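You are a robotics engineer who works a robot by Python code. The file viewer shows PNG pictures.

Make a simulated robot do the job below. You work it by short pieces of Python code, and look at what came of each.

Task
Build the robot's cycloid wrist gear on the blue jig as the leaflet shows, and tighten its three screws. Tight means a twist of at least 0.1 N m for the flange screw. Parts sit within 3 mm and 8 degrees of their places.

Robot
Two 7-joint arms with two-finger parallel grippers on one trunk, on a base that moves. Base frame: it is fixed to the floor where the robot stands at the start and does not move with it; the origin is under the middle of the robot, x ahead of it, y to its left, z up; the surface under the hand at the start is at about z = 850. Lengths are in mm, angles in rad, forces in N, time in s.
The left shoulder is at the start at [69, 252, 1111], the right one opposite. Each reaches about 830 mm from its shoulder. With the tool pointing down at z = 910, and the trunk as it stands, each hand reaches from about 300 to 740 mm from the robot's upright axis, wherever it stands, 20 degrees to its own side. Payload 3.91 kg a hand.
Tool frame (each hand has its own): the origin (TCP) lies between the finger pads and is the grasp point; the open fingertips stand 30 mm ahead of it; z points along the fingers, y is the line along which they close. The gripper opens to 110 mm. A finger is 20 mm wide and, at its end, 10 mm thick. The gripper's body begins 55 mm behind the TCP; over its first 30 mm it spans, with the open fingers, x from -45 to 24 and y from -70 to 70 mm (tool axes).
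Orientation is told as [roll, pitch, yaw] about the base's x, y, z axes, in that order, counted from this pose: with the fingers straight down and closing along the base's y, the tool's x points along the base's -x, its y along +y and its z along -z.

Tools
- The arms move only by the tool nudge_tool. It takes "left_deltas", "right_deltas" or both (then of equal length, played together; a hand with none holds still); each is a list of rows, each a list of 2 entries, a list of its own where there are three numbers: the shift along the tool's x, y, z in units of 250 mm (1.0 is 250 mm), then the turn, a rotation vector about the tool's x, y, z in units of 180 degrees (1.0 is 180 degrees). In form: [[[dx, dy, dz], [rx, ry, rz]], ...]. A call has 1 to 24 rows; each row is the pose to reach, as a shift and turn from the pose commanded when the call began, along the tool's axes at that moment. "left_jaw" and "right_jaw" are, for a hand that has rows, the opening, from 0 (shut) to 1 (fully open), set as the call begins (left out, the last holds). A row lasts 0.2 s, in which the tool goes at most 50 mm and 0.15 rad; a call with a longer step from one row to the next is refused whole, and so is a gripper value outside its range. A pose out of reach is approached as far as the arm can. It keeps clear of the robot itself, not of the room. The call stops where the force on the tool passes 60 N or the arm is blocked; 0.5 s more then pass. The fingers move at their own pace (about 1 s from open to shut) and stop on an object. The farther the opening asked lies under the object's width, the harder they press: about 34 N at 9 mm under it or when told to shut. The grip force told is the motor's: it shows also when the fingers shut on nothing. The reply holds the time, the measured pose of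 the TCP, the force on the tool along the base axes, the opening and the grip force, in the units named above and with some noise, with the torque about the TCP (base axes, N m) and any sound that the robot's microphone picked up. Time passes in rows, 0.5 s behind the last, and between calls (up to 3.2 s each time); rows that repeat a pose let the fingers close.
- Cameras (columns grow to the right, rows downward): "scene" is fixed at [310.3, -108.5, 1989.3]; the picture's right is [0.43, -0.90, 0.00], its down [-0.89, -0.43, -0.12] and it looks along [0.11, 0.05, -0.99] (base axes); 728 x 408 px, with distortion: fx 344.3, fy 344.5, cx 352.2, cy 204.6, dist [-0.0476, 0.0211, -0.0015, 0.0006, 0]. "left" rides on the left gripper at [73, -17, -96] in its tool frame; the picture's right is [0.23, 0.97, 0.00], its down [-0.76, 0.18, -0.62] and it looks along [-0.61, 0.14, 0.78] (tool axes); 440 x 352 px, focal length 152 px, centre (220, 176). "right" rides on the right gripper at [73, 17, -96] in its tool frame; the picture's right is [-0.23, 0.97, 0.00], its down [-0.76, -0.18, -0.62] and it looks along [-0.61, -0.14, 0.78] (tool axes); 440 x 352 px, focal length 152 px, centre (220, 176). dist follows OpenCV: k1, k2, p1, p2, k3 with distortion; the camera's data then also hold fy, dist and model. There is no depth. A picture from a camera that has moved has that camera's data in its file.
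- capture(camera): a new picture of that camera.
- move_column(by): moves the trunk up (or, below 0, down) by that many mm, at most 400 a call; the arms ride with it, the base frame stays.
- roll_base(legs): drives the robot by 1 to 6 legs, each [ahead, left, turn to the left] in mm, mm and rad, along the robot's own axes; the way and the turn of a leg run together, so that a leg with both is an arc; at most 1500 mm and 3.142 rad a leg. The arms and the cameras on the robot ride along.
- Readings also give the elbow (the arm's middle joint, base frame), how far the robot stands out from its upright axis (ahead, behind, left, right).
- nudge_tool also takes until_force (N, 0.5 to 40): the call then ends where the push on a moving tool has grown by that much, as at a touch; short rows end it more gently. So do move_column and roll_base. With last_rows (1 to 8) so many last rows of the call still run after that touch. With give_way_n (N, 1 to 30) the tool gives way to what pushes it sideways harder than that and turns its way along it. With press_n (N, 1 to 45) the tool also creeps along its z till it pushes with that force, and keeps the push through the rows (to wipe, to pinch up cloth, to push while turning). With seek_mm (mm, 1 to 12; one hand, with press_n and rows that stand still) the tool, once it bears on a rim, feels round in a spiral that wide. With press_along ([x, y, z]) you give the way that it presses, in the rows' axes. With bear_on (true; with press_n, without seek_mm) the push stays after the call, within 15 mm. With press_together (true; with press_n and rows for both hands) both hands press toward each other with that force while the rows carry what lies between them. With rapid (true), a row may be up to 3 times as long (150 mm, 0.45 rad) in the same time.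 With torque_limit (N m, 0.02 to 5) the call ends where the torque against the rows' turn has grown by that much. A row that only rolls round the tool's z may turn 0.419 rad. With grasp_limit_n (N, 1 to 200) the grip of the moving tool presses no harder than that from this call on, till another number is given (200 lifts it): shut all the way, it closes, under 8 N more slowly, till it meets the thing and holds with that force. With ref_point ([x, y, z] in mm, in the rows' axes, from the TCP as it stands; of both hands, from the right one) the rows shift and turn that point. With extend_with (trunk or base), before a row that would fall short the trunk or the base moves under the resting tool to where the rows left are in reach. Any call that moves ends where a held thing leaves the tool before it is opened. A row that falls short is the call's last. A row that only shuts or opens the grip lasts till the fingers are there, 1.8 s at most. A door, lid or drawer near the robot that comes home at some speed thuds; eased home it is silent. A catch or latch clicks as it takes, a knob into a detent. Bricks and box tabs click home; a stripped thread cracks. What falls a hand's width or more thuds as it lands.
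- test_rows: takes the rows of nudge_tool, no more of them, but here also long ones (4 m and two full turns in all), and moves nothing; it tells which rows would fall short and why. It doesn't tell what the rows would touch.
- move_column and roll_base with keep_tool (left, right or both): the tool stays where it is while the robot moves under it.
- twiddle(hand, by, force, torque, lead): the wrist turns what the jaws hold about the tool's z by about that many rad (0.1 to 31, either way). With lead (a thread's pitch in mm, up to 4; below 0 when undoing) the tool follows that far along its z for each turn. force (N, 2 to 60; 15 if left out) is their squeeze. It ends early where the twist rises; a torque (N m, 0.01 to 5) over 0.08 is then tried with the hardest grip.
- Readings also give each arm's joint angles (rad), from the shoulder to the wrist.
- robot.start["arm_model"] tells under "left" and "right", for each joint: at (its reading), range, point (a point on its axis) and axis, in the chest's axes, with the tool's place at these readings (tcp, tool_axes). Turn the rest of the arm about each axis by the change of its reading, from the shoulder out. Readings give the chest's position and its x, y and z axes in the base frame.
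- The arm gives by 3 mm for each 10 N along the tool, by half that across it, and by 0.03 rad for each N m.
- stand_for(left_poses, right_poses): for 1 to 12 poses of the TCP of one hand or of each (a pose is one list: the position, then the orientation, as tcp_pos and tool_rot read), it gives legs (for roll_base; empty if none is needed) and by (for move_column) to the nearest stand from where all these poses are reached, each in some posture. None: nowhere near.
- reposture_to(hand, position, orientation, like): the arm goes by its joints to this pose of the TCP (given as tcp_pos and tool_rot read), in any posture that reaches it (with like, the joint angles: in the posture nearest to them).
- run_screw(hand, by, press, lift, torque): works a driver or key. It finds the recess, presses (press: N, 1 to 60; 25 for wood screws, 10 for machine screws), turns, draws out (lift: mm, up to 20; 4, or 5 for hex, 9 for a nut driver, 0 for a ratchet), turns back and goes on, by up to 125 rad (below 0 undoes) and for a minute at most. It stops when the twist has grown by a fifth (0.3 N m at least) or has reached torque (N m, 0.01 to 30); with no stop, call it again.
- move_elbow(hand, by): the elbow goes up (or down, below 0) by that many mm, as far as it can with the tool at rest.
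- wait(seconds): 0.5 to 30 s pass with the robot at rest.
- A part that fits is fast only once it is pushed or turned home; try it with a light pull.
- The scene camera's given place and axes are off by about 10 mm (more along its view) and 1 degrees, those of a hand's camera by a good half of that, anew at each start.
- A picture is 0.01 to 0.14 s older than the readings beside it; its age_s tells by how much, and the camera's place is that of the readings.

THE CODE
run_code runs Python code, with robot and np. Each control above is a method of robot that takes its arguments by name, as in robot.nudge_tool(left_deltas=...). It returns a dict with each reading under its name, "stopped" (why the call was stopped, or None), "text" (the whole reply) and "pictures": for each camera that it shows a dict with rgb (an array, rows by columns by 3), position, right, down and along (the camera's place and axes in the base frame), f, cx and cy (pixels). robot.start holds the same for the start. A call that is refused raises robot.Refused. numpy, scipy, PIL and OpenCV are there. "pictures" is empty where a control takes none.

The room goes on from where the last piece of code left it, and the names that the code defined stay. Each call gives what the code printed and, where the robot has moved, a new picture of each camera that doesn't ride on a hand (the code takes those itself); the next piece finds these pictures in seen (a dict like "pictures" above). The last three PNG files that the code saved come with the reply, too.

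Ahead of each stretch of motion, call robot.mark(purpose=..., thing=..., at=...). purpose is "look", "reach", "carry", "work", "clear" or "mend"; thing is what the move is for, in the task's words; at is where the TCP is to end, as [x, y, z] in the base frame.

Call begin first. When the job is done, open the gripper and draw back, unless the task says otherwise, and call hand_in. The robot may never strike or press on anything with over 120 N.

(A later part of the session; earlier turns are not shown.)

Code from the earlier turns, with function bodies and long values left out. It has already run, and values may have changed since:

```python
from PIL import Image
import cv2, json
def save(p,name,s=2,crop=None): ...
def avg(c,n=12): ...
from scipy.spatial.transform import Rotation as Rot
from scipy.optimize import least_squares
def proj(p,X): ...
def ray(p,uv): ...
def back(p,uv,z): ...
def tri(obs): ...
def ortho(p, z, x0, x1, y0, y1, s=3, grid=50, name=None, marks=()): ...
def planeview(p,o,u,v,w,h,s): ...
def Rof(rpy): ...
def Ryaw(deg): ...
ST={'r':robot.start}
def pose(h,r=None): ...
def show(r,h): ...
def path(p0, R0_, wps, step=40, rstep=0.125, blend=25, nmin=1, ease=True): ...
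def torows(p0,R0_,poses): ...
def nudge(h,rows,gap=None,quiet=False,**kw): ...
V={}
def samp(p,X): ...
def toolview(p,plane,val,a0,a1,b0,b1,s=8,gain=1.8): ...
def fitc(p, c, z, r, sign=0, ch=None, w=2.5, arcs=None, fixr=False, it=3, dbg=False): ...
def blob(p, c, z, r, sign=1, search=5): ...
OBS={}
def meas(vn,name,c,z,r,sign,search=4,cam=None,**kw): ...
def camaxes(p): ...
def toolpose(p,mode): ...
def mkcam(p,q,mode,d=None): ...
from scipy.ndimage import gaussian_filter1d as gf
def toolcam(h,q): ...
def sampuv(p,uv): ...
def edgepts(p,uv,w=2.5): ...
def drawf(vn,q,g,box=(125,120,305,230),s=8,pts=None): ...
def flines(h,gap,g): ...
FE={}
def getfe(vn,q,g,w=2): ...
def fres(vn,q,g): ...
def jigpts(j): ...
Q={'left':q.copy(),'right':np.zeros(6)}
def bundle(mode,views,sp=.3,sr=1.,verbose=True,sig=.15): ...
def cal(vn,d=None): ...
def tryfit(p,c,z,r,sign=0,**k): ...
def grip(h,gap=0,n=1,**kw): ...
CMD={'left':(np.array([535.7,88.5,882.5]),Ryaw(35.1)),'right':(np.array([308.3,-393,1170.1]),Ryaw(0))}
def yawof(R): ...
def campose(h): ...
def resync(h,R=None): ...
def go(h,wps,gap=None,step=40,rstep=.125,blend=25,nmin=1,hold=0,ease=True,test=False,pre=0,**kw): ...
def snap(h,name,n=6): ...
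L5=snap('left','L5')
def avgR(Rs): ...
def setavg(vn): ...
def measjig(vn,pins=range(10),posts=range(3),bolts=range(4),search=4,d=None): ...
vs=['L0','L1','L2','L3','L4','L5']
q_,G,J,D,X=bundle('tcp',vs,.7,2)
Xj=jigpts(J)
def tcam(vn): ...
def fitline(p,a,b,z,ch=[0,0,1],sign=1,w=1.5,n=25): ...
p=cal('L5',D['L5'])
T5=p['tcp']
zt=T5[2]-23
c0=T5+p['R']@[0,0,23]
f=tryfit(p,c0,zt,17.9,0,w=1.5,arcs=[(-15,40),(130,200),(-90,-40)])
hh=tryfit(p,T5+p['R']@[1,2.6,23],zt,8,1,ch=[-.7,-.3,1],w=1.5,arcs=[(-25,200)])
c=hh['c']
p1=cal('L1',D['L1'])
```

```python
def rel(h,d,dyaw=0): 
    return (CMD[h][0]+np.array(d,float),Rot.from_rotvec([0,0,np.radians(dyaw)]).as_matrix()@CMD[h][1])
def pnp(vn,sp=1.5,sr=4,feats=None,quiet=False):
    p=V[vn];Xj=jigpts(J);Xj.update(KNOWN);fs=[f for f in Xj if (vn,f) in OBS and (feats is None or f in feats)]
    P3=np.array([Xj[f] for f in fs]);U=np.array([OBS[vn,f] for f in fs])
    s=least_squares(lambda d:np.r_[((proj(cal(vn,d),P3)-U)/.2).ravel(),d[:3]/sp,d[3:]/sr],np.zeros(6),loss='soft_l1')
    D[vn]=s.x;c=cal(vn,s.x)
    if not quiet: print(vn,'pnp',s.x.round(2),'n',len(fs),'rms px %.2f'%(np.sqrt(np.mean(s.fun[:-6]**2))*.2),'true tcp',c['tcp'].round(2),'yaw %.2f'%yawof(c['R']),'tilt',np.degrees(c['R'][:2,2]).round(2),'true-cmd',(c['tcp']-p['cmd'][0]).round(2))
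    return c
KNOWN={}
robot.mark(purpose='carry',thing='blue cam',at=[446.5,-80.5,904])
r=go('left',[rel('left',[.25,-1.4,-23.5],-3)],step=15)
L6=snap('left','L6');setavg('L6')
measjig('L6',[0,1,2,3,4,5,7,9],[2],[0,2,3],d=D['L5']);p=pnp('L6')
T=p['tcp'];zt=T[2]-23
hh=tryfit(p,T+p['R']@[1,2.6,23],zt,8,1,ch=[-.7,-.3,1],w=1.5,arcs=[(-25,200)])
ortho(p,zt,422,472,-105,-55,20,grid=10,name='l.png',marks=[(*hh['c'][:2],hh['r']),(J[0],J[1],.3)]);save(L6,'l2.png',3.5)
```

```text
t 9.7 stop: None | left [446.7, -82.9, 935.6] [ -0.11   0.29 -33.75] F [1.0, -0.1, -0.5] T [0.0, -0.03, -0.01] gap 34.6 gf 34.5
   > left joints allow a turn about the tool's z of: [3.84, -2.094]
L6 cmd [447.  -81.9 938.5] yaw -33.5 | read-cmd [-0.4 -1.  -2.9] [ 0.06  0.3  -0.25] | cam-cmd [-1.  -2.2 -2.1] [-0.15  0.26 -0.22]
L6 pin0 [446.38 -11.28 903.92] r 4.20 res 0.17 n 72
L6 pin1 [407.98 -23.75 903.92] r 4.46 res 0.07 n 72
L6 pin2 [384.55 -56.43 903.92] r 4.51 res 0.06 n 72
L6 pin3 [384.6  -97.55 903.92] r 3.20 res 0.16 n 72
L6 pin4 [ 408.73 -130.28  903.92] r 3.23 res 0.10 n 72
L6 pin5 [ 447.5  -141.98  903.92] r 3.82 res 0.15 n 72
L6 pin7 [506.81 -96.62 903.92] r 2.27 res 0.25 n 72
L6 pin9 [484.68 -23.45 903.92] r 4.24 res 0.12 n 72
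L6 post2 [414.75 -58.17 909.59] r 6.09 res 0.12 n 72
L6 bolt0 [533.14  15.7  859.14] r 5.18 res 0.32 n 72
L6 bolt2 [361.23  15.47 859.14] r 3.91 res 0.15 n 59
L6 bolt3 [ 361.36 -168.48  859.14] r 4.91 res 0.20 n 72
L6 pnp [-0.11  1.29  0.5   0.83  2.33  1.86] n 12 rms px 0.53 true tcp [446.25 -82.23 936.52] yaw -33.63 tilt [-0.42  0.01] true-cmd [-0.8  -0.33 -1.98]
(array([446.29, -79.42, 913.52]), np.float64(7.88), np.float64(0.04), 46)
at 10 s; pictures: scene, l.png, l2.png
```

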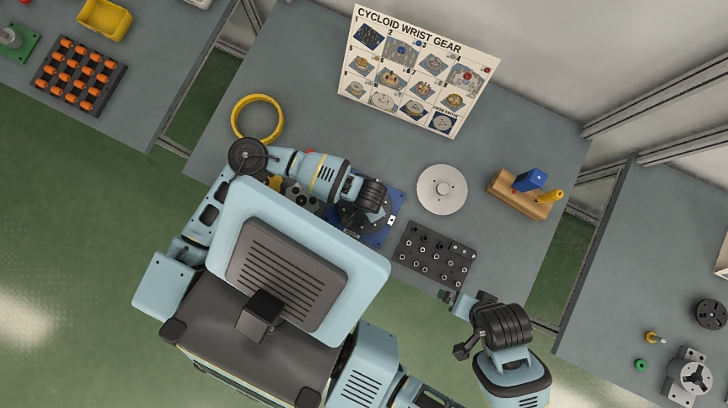

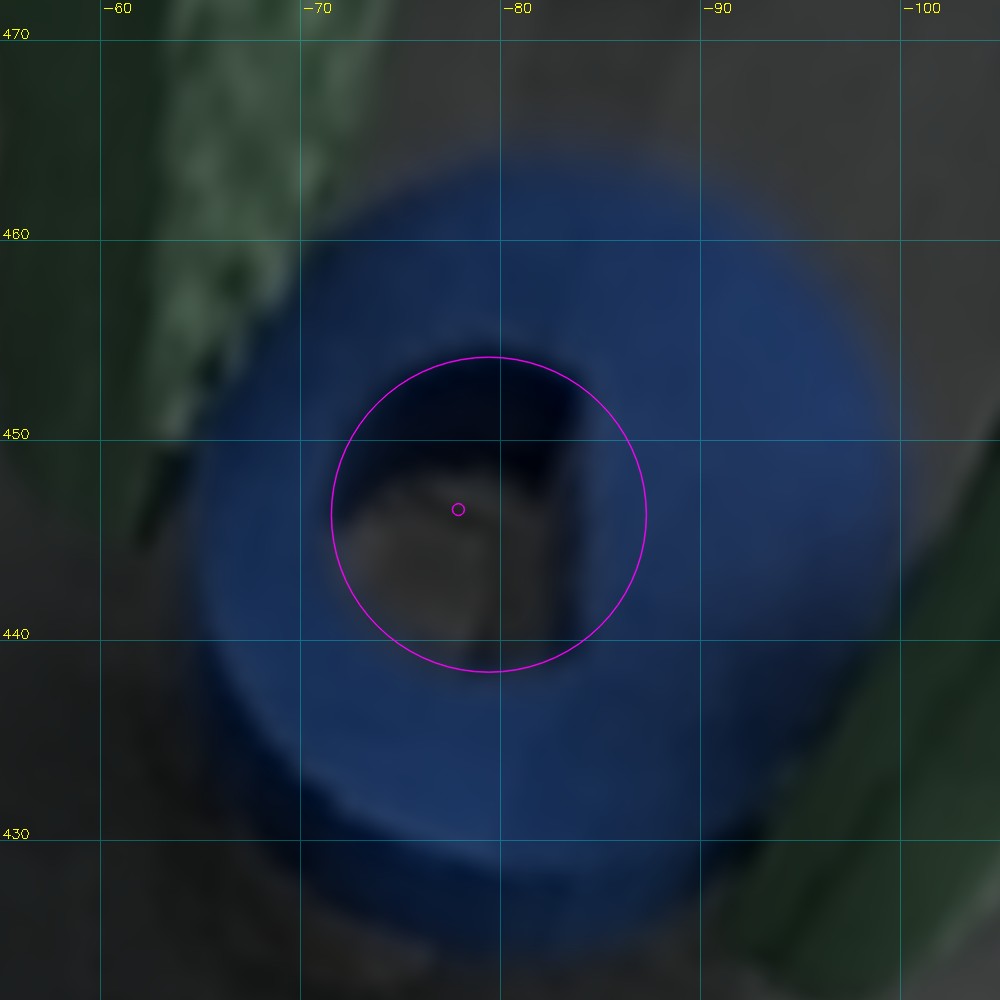

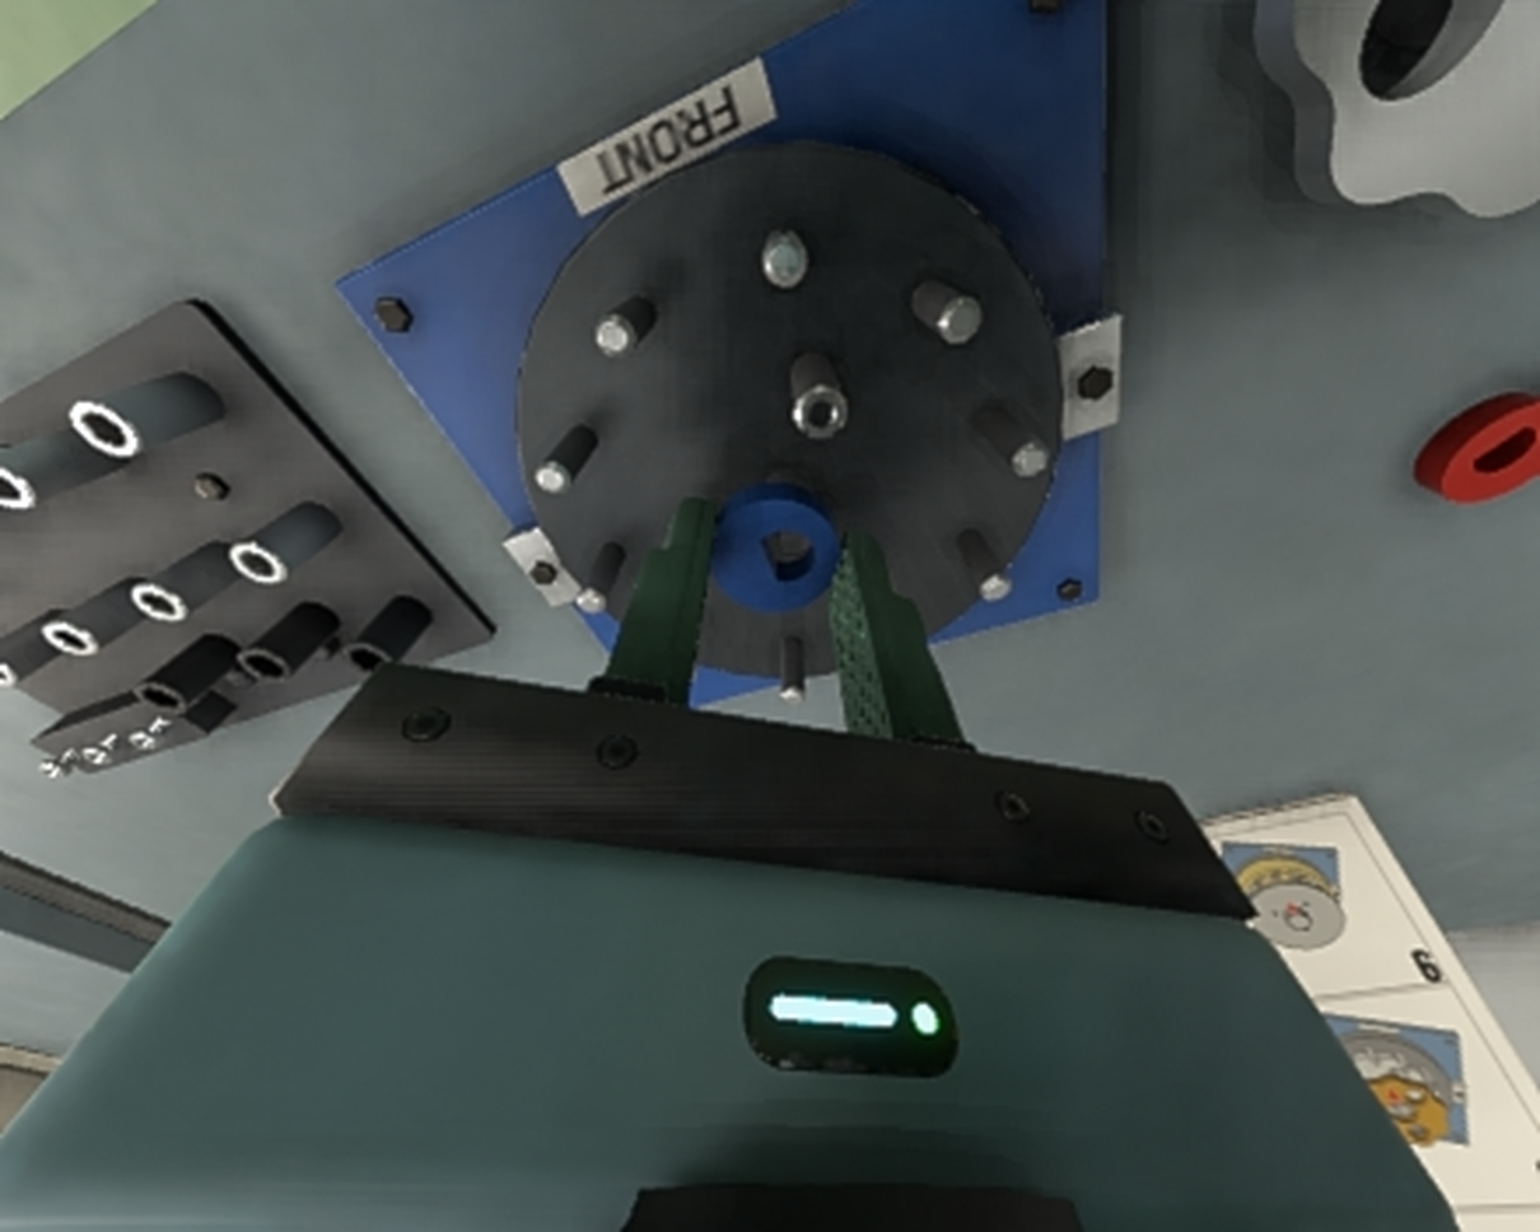

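```python
r=go('left',[rel('left',[.2,1.4,-2])],step=15)
L7=snap('left','L7');setavg('L7')
measjig('L7',[0,1,2,3,4,5,9],[2],[0,3],d=D['L6']);p=pnp('L7')
T=p['tcp'];zt=T[2]-23
hh=tryfit(p,T+p['R']@[1,2.6,23],zt,8,1,ch=[-.7,-.3,1],w=1.5,arcs=[(-25,200)])
ortho(p,zt,422,472,-105,-55,20,grid=10,name='l.png',marks=[(*hh['c'][:2],hh['r']),(J[0],J[1],.3)]);
```

```text
t 10.4 stop: None | left [446.2, -82.5, 933.3] [ -0.23   0.4  -33.75] F [-0.6, 0.1, -1.9] T [0.0, 0.02, 0.04] gap 34.9 gf 34.7
   > left joints allow a turn about the tool's z of: [3.84, -2.094]
L7 cmd [447.2 -80.5 936.5] yaw -33.5 | read-cmd [-1.1 -2.  -3.2] [ 0.03  0.46 -0.25] | cam-cmd [ 0.1 -1.3 -1.7] [-0.19  0.3  -0.26]
L7 pin0 [447.82 -12.13 903.92] r 3.63 res 0.16 n 72
L7 pin1 [408.35 -24.86 903.92] r 4.36 res 0.13 n 72
L7 pin2 [384.05 -59.28 903.92] r 3.08 res 0.21 n 72
L7 pin3 [384.05 -99.22 903.92] r 3.16 res 0.19 n 72
L7 pin4 [ 408.18 -132.39  903.92] r 3.20 res 0.16 n 72
L7 pin5 [ 447.47 -144.21  903.92] r 3.97 res 0.25 n 72
L7 pin9 [485.63 -25.28 903.92] r 4.18 res 0.21 n 72
L7 post2 [414.85 -59.72 909.59] r 6.10 res 0.13 n 72
L7 bolt0 [534.17  13.89 859.14] r 5.25 res 0.20 n 72
L7 bolt3 [ 360.01 -170.42  859.14] r 4.93 res 0.14 n 72
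L7 pnp [-0.59  2.04  0.04 -3.1  -0.3   0.24] n 10 rms px 0.44 true tcp [446.18 -80.13 934.1 ] yaw -33.74 tilt [-0.37 -0.26] true-cmd [-1.07  0.37 -2.4 ]
(array([446.29, -77.42, 911.1 ]), np.float64(7.88), np.float64(0.04), 46)
at 10 s; pictures: scene, l.png
```

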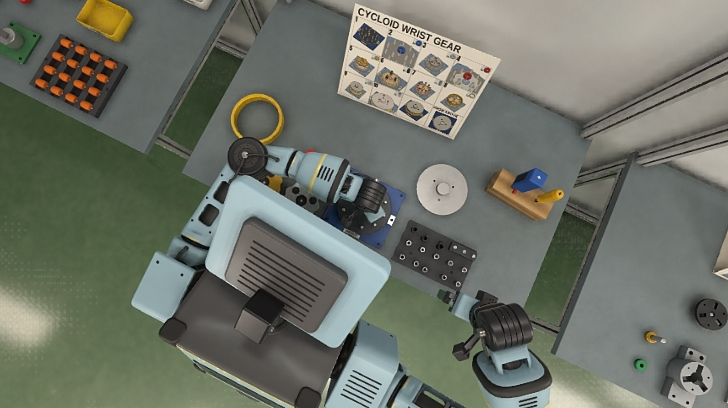

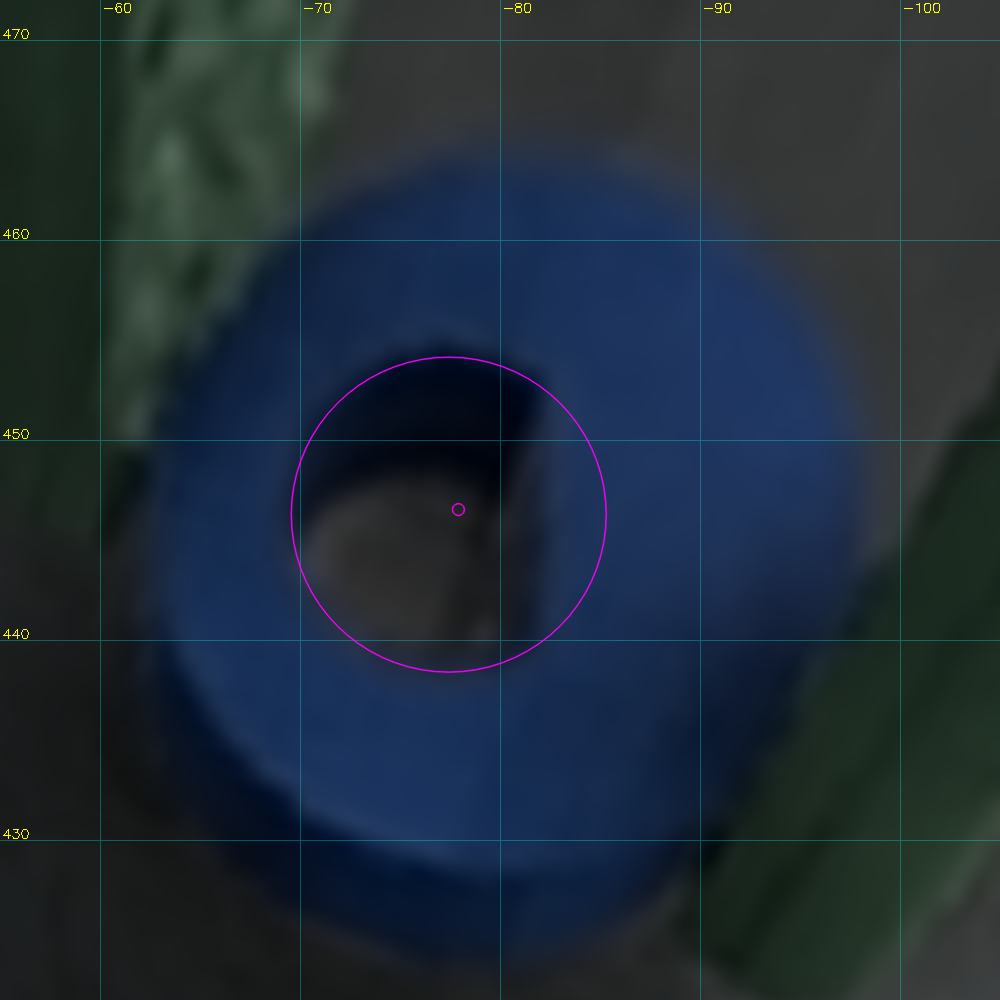

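```python
def still(n): return [[[0,0,0],[0,0,0]]]*n
def seek(h,press=10,mm=2,n=2,**kw):
    r=nudge(h,still(n),press_n=press,seek_mm=mm,**kw);resync(h);print('   resync',CMD[h][0].round(1));return r
robot.mark(purpose='work',thing='blue cam',at=[446.5,-80.5,904])
r=seek('left',10,2)
L8=snap('left','L8');save(L8,'l.png',3.5)
```

```text
t 28.3 stop: None | left [444.9, -80.7, 908.4] [  1.26  -1.15 -34.78] F [-9.3, 5.0, 10.1] T [-0.02, 0.14, 0.17] gap 34.9 gf 34.1
   > left joints allow a turn about the tool's z of: [3.84, -2.094]
   > the left tool went since the first touch: [-1.6, 0.0, -5.5]
   resync [444.6 -81.2 907.5]
L8 cmd [444.6 -81.2 907.5] yaw -33.5 | read-cmd [0.3 0.5 0.9] [ 0.4  -1.66 -1.27] | cam-cmd [-0.3 -0.5 -0.9] [ 0.37 -1.69 -1.4 ]
at 28 s; pictures: scene, l.png
```

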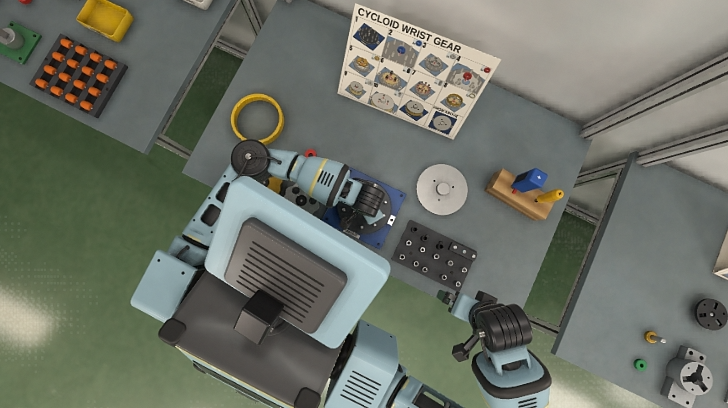

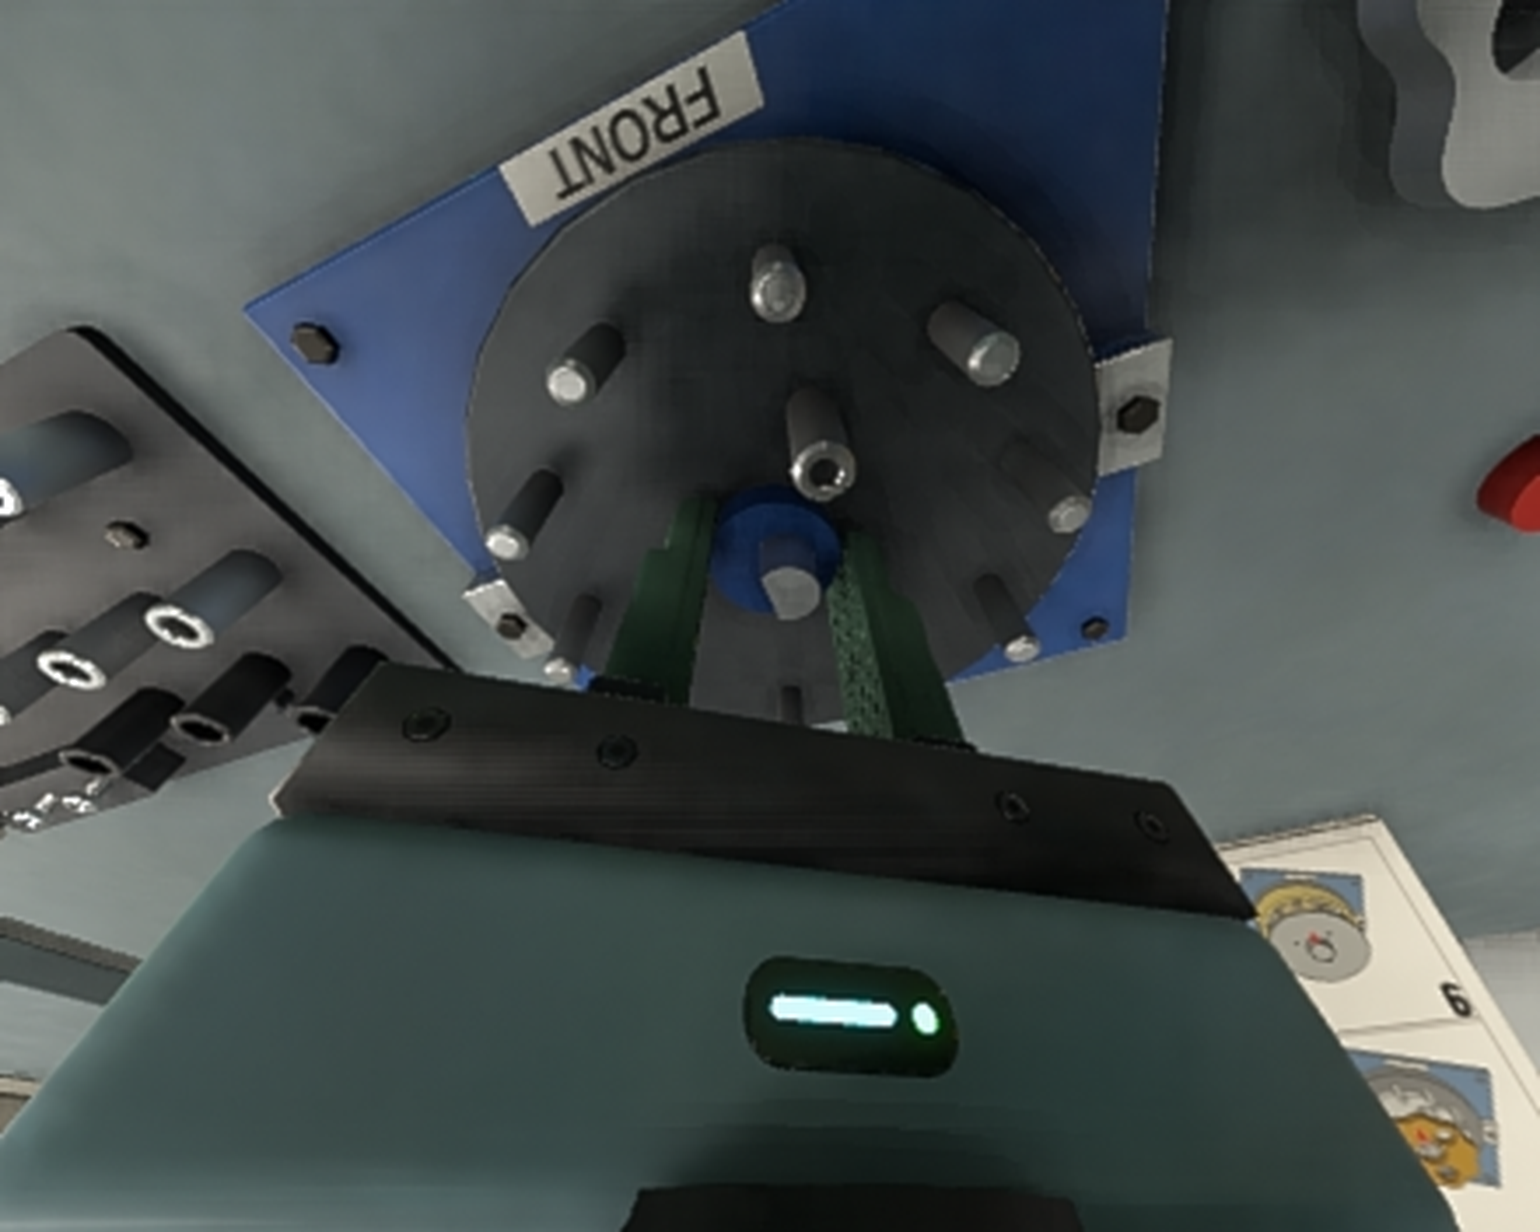

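```python
setavg('L8');measjig('L8',[0,1,2,3,4,9],[2],[0,3],d=D['L7']);p=pnp('L8')
robot.mark(purpose='clear',thing='blue cam',at=[443,-79,960])
r=go('left',[rel('left',[-2.2,1.4,1]),rel('left',[-2.2,1.4,55])],gap=39,step=25,blend=3,pre=1)
L9=snap('left','L9');save(L9,'l.png',3.5)
```

```text
L8 pin0 [445.92 -11.35 903.92] r 4.32 res 0.10 n 72
L8 pin1 [407.41 -23.05 903.92] r 4.49 res 0.07 n 72
L8 pin2 [383.35 -55.31 903.92] r 4.44 res 0.08 n 72
L8 pin3 [382.58 -96.44 903.92] r 3.11 res 0.18 n 72
L8 pin4 [ 406.19 -129.88  903.92] r 3.29 res 0.10 n 72
L8 pin9 [484.26 -24.19 903.92] r 4.41 res 0.15 n 72
L8 post2 [413.64 -57.74 909.59] r 6.09 res 0.09 n 72
L8 bolt0 [534.12  13.95 859.14] r 5.33 res 0.30 n 72
L8 bolt3 [ 358.02 -167.26  859.14] r 5.02 res 0.15 n 72
L8 pnp [ 0.17  0.92  0.56 -0.32  2.68 11.58] n 9 rms px 0.28 true tcp [444.72 -80.3  908.03] yaw -34.18 tilt [1.52 0.37] true-cmd [0.17 0.92 0.56]
t 30.6 stop: None | left [446.8, -81.3, 959.8] [  1.38  -1.2  -33.98] F [0.0, 0.5, -0.3] T [-0.01, 0.03, 0.04] gap 39.0 gf 0.2
   > left joints allow a turn about the tool's z of: [3.84, -2.094]
L9 cmd [442.4 -79.8 962.5] yaw -33.5 | read-cmd [ 4.4 -1.5 -2.7] [ 0.48 -1.76 -0.46] | cam-cmd [ 4.1 -1.3 -3.2] [ 0.49 -1.66 -0.65]
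at 31 s; pictures: scene, l.png
```

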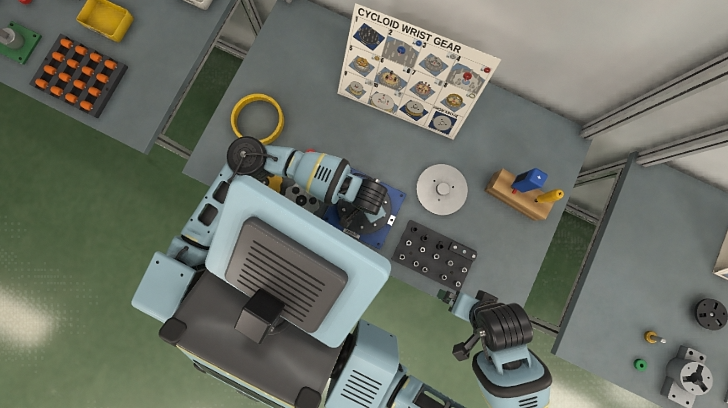

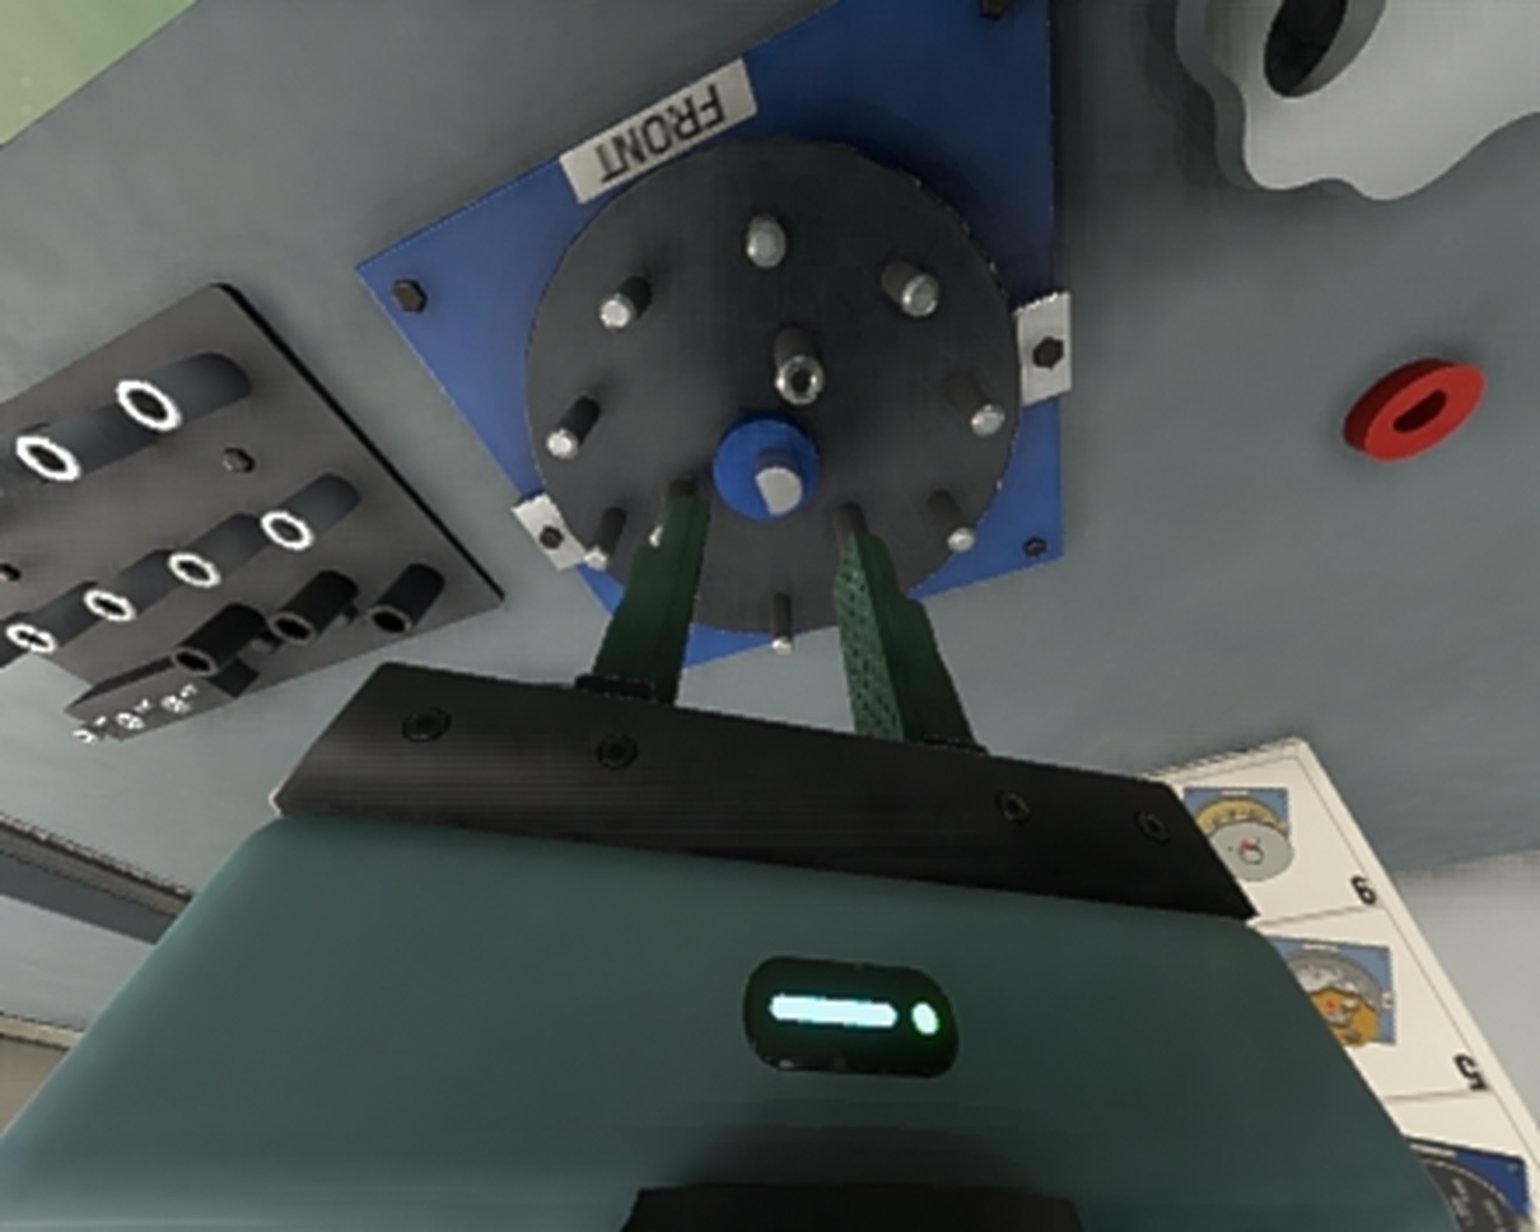

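```python
def resync(h,R=None):
    a,Ra=pose(h);b,Rb=campose(h);CMD[h]=((a+b)/2,avgR([Ra,Rb]))
resync('left')
setavg('L9');measjig('L9',[0,1,2,3,4,5,7,9],[2],[0,3],d=D['L7']);p=pnp('L9')
for z in(878,881,884):tryfit(p,J[:2]+[0,-3],z,17.9,-1,ch=[0,0,1],w=2)
for z in(897,900,903):tryfit(p,J[:2],z,7.9,-1,ch=[1,1,0],w=2,arcs=[(-20,200)])
for z in(868,871,874):tryfit(p,J[:2]+[0,-3],z,17.9,1,ch=[1,1,0],w=1.5,arcs=[(170,240)],fixr=True)
for z in(868,871,874):tryfit(p,J[:2],z,86.5,0,w=3,arcs=[(100,270)])
vs=['L0','L1','L2','L3','L4','L5','L6','L7','L8','L9']
OBS.pop(('L6','bolt2'));OBS.pop(('L6','pin7'))
for v in('L0','L1'):
    p=cal(v,D[v])
    for nm,c in(('gh2',(392.5,79.5)),('gh3',(340.5,115)),('yh2',(367,283)),('yh3',(350.5,221))):meas(v,nm,c,879,12,1,4,cam=p,w=2)
SAMEZ=[['gc','gh','yc','yh','gh2','gh3','yh2','yh3'],['gs','ys']]
q_,G,J,D,X=bundle('tcp',vs,.8,4);Q.update(q_)
ortho(cal('L9',D['L9']),881,400,490,-125,-35,12,grid=10,name='l.png',marks=[(J[0],J[1]-3,18)]);
```

```text
L9 pin0 [444.89 -11.62 903.92] r 4.25 res 0.16 n 72
L9 pin1 [406.61 -24.15 903.92] r 4.41 res 0.16 n 72
L9 pin2 [383.13 -57.98 903.92] r 3.37 res 0.19 n 72
L9 pin3 [382.6  -98.07 903.92] r 3.21 res 0.16 n 72
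L9 pin4 [ 406.44 -131.06  903.92] r 3.35 res 0.14 n 72
L9 pin5 [ 445.4  -143.52  903.92] r 3.71 res 0.15 n 72
L9 pin7 [505.61 -98.69 903.92] r 2.24 res 0.17 n 67
L9 pin9 [483.55 -24.38 903.92] r 4.14 res 0.16 n 72
L9 post2 [413.14 -58.81 909.59] r 6.09 res 0.11 n 72
L9 bolt0 [532.03  14.26 859.14] r 5.03 res 0.22 n 72
L9 bolt3 [ 358.6  -168.96  859.14] r 4.86 res 0.20 n 72
L9 pnp [ 0.5   1.87  0.64 -4.1  -1.01 -1.33] n 11 rms px 0.43 true tcp [447.11 -79.33 960.16] yaw -34.14 tilt [1.77 0.24] true-cmd [ 4.75  0.49 -2.3 ]
(array([449.26, -81.66, 878.  ]), np.float64(18.82), np.float64(0.13), 72)
(array([448.09, -81.25, 881.  ]), np.float64(18.61), np.float64(0.12), 72)
(array([446.8 , -80.79, 884.  ]), np.float64(18.3), np.float64(0.13), 72)
(array([448.42, -77.95, 897.  ]), np.float64(8.34), np.float64(0.05), 45)
(array([446.98, -77.51, 900.  ]), np.float64(8.2), np.float64(0.05), 45)
(array([445.53, -77.07, 903.  ]), np.float64(8.05), np.float64(0.05), 45)
(array([448.78, -82.48, 868.  ]), 17.9, np.float64(0.11), 14)
(array([447.81, -82.  , 871.  ]), 17.9, np.float64(0.08), 13)
(array([446.81, -81.39, 874.  ]), 17.9, np.float64(0.06), 14)
(array([449.16, -77.7 , 868.  ]), np.float64(89.18), np.float64(0.27), 35)
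(array([447.93, -77.33, 871.  ]), np.float64(87.78), np.float64(0.25), 35)
(array([446.83, -76.96, 874.  ]), np.float64(86.48), np.float64(0.25), 35)
L0 gh2 [392.49  78.63 879.  ] r 11.94 res 0.12 n 72
L0 gh3 [340.16 115.65 879.  ] r 12.18 res 0.13 n 72
L0 yh2 [367.56 282.84 879.  ] r 11.98 res 0.11 n 72
L0 yh3 [350.87 221.31 879.  ] r 12.14 res 0.14 n 72
L1 gh2 [392.5  78.9 879. ] r 12.21 res 0.09 n 71
L1 gh3 [340.1  115.47 879.  ] r 12.32 res 0.08 n 48
L1 yh2 [367.87 281.92 879.  ] r 11.63 res 0.25 n 63
L1 yh3 [350.9  220.95 879.  ] r 12.21 res 0.08 n 64
tcp cost 265.6 n 765 q [array([ 2.88, -2.96, -4.55, -1.85,  0.83, -2.41])] [ 9.15 30.    9.82 14.39]
 J [446.91 -79.11  -0.05  66.4  902.75  37.37 908.3   87.21  92.31 857.99]
   L0 [-0.43  0.22  1.17 -5.62  4.27 -1.18]
   L1 [-0.56 -0.28 -0.09 -3.18  4.37 -0.04]
   L2 [ 0.12 -1.43 -0.03 -5.7   0.19 -0.03]
   L3 [ 0.57 -1.24  0.15 -1.49 -0.2   2.62]
   L4 [-0.11 -1.24  0.2  -0.1  -0.   -1.22]
   L5 [ 0.67  1.62 -1.01 -1.83  1.23  8.18]
   L6 [-0.11  0.29 -0.15 -0.57  2.69 -0.43]
   L7 [-0.64  1.01 -0.39 -3.46  0.55 -0.17]
   L8 [ 0.16 -0.13 -0.05 -0.85  3.58 11.32]
   L9 [ 0.33  0.94  0.31 -5.07 -0.7  -1.54]
blue [538.2  89.6 854.7]; gc [376.7 111.6 878.2]; gh [398.  141.9 878.3]; gh2 [392.4  78.1 878.2]; gh3 [339.9 114.8 878.2]; gs [376.8 111.5 872.3]; yc [376.9 246.5 878.2]; yh [412.5 237.1 878.3]; yh2 [367.6 281.6 878.2]; yh3 [350.7 220.5 878.2]; ys [376.9 246.4 872.3];
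at 31 s; pictures: l.png
```

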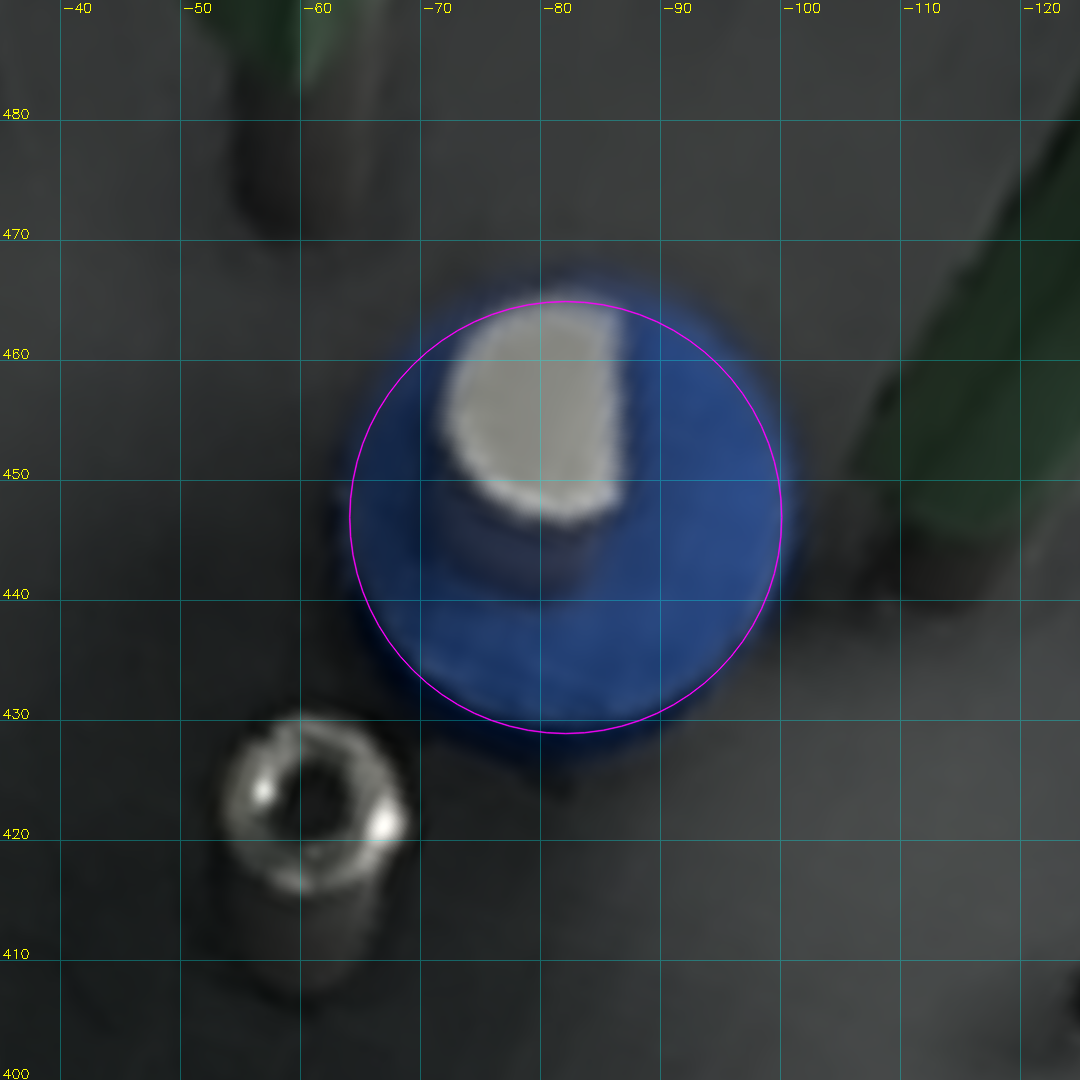

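```python
def outline(p,c,z,r0=57.5,w=6):
    th=np.radians(np.arange(0,360,1.5));U=np.stack([np.cos(th),np.sin(th)],-1);rr=r0+np.arange(-w,w+.01,.1)
    XY=np.array(c[:2])+U[:,None]*rr[None,:,None];I=samp(p,np.concatenate([XY,np.full(XY.shape[:2]+(1,),z)],-1))
    return th,rr,I
def cyc(Rp=66,e=3,rr=8.5,n=3600):
    t=np.linspace(0,2*np.pi,n,endpoint=False);c=Rp*np.exp(1j*t)-e*np.exp(10j*t);dc=1j*Rp*np.exp(1j*t)-10j*e*np.exp(10j*t)
    return c+1j*dc/abs(dc)*rr   # valley on +x
p=cal('L1',D['L1']);gc=X['gc'];ga=np.mean([np.degrees(np.arctan2(*(X[k]-gc)[1::-1]))%120 for k in('gh','gh2','gh3')]);print('grey hole angle',ga)
yc=X['yc'];ya=np.mean([np.degrees(np.arctan2(*(X[k]-yc)[1::-1]))%120 for k in('yh','yh2','yh3')]);print('yellow hole angle',ya)
def drawprof(im,z0,x1,y1,s,col=(255,0,255)):
    pts=np.stack([(y1-z0.imag)*s,(x1-z0.real)*s],1);cv2.polylines(im,[(pts*16).astype(np.int32)],True,col,1,cv2.LINE_AA,4)
ims=[]
for v in('L1','L2','L3'):
    p=cal(v,D[v]);im=ortho(p,gc[2],310,445,45,180,8,grid=0);im=np.clip(im*1.5,0,255).astype(np.uint8)
    drawprof(im,(cyc()*np.exp(1j*np.radians(ga))+gc[0]+1j*gc[1])[::10],445,180,8);Image.fromarray(im).save(v+'.png')
    th,rr,I=outline(p,gc,gc[2]);Gd=-gf(I.mean(-1),3,axis=1,order=1);j=Gd.argmax(1);ok=Gd.max(1)>.5
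    a=(np.degrees(th)-ga+20)%40-20
    print(v,[(k,round(float(np.median(rr[j][ok&(abs(abs(a)-k)<1.3)])),1)) for k in range(0,21,2) if (ok&(abs(abs(a)-k)<1.3)).any()])
z=cyc();a=np.degrees(np.angle(z));print([(k,round(float(abs(z)[abs(a-k).argmin()]),1)) for k in range(0,21,2)])
```

```text
grey hole angle 55.02875410815641
yellow hole angle 104.9411480963588
L1 [(0, 54.8), (2, 55.0), (4, 55.4), (6, 56.2), (8, 57.4), (10, 58.3), (12, 59.2), (14, 59.7), (16, 60.2), (18, 60.7), (20, 60.9)]
L2 [(0, 54.7), (2, 54.8), (4, 55.3), (6, 56.2), (8, 57.0), (10, 58.2), (12, 58.8), (14, 59.5), (16, 59.9), (18, 60.3), (20, 60.5)]
L3 [(0, 58.6), (2, 54.7), (4, 55.8), (6, 56.3), (8, 56.6), (10, 57.5), (12, 58.4), (14, 59.2), (16, 60.0), (18, 60.7), (20, 60.7)]
[(0, 54.5), (2, 54.7), (4, 55.1), (6, 55.9), (8, 57.0), (10, 58.0), (12, 58.9), (14, 59.6), (16, 60.1), (18, 60.4), (20, 60.5)]
at 31 s; pictures: L1.png, L2.png, L3.png
```

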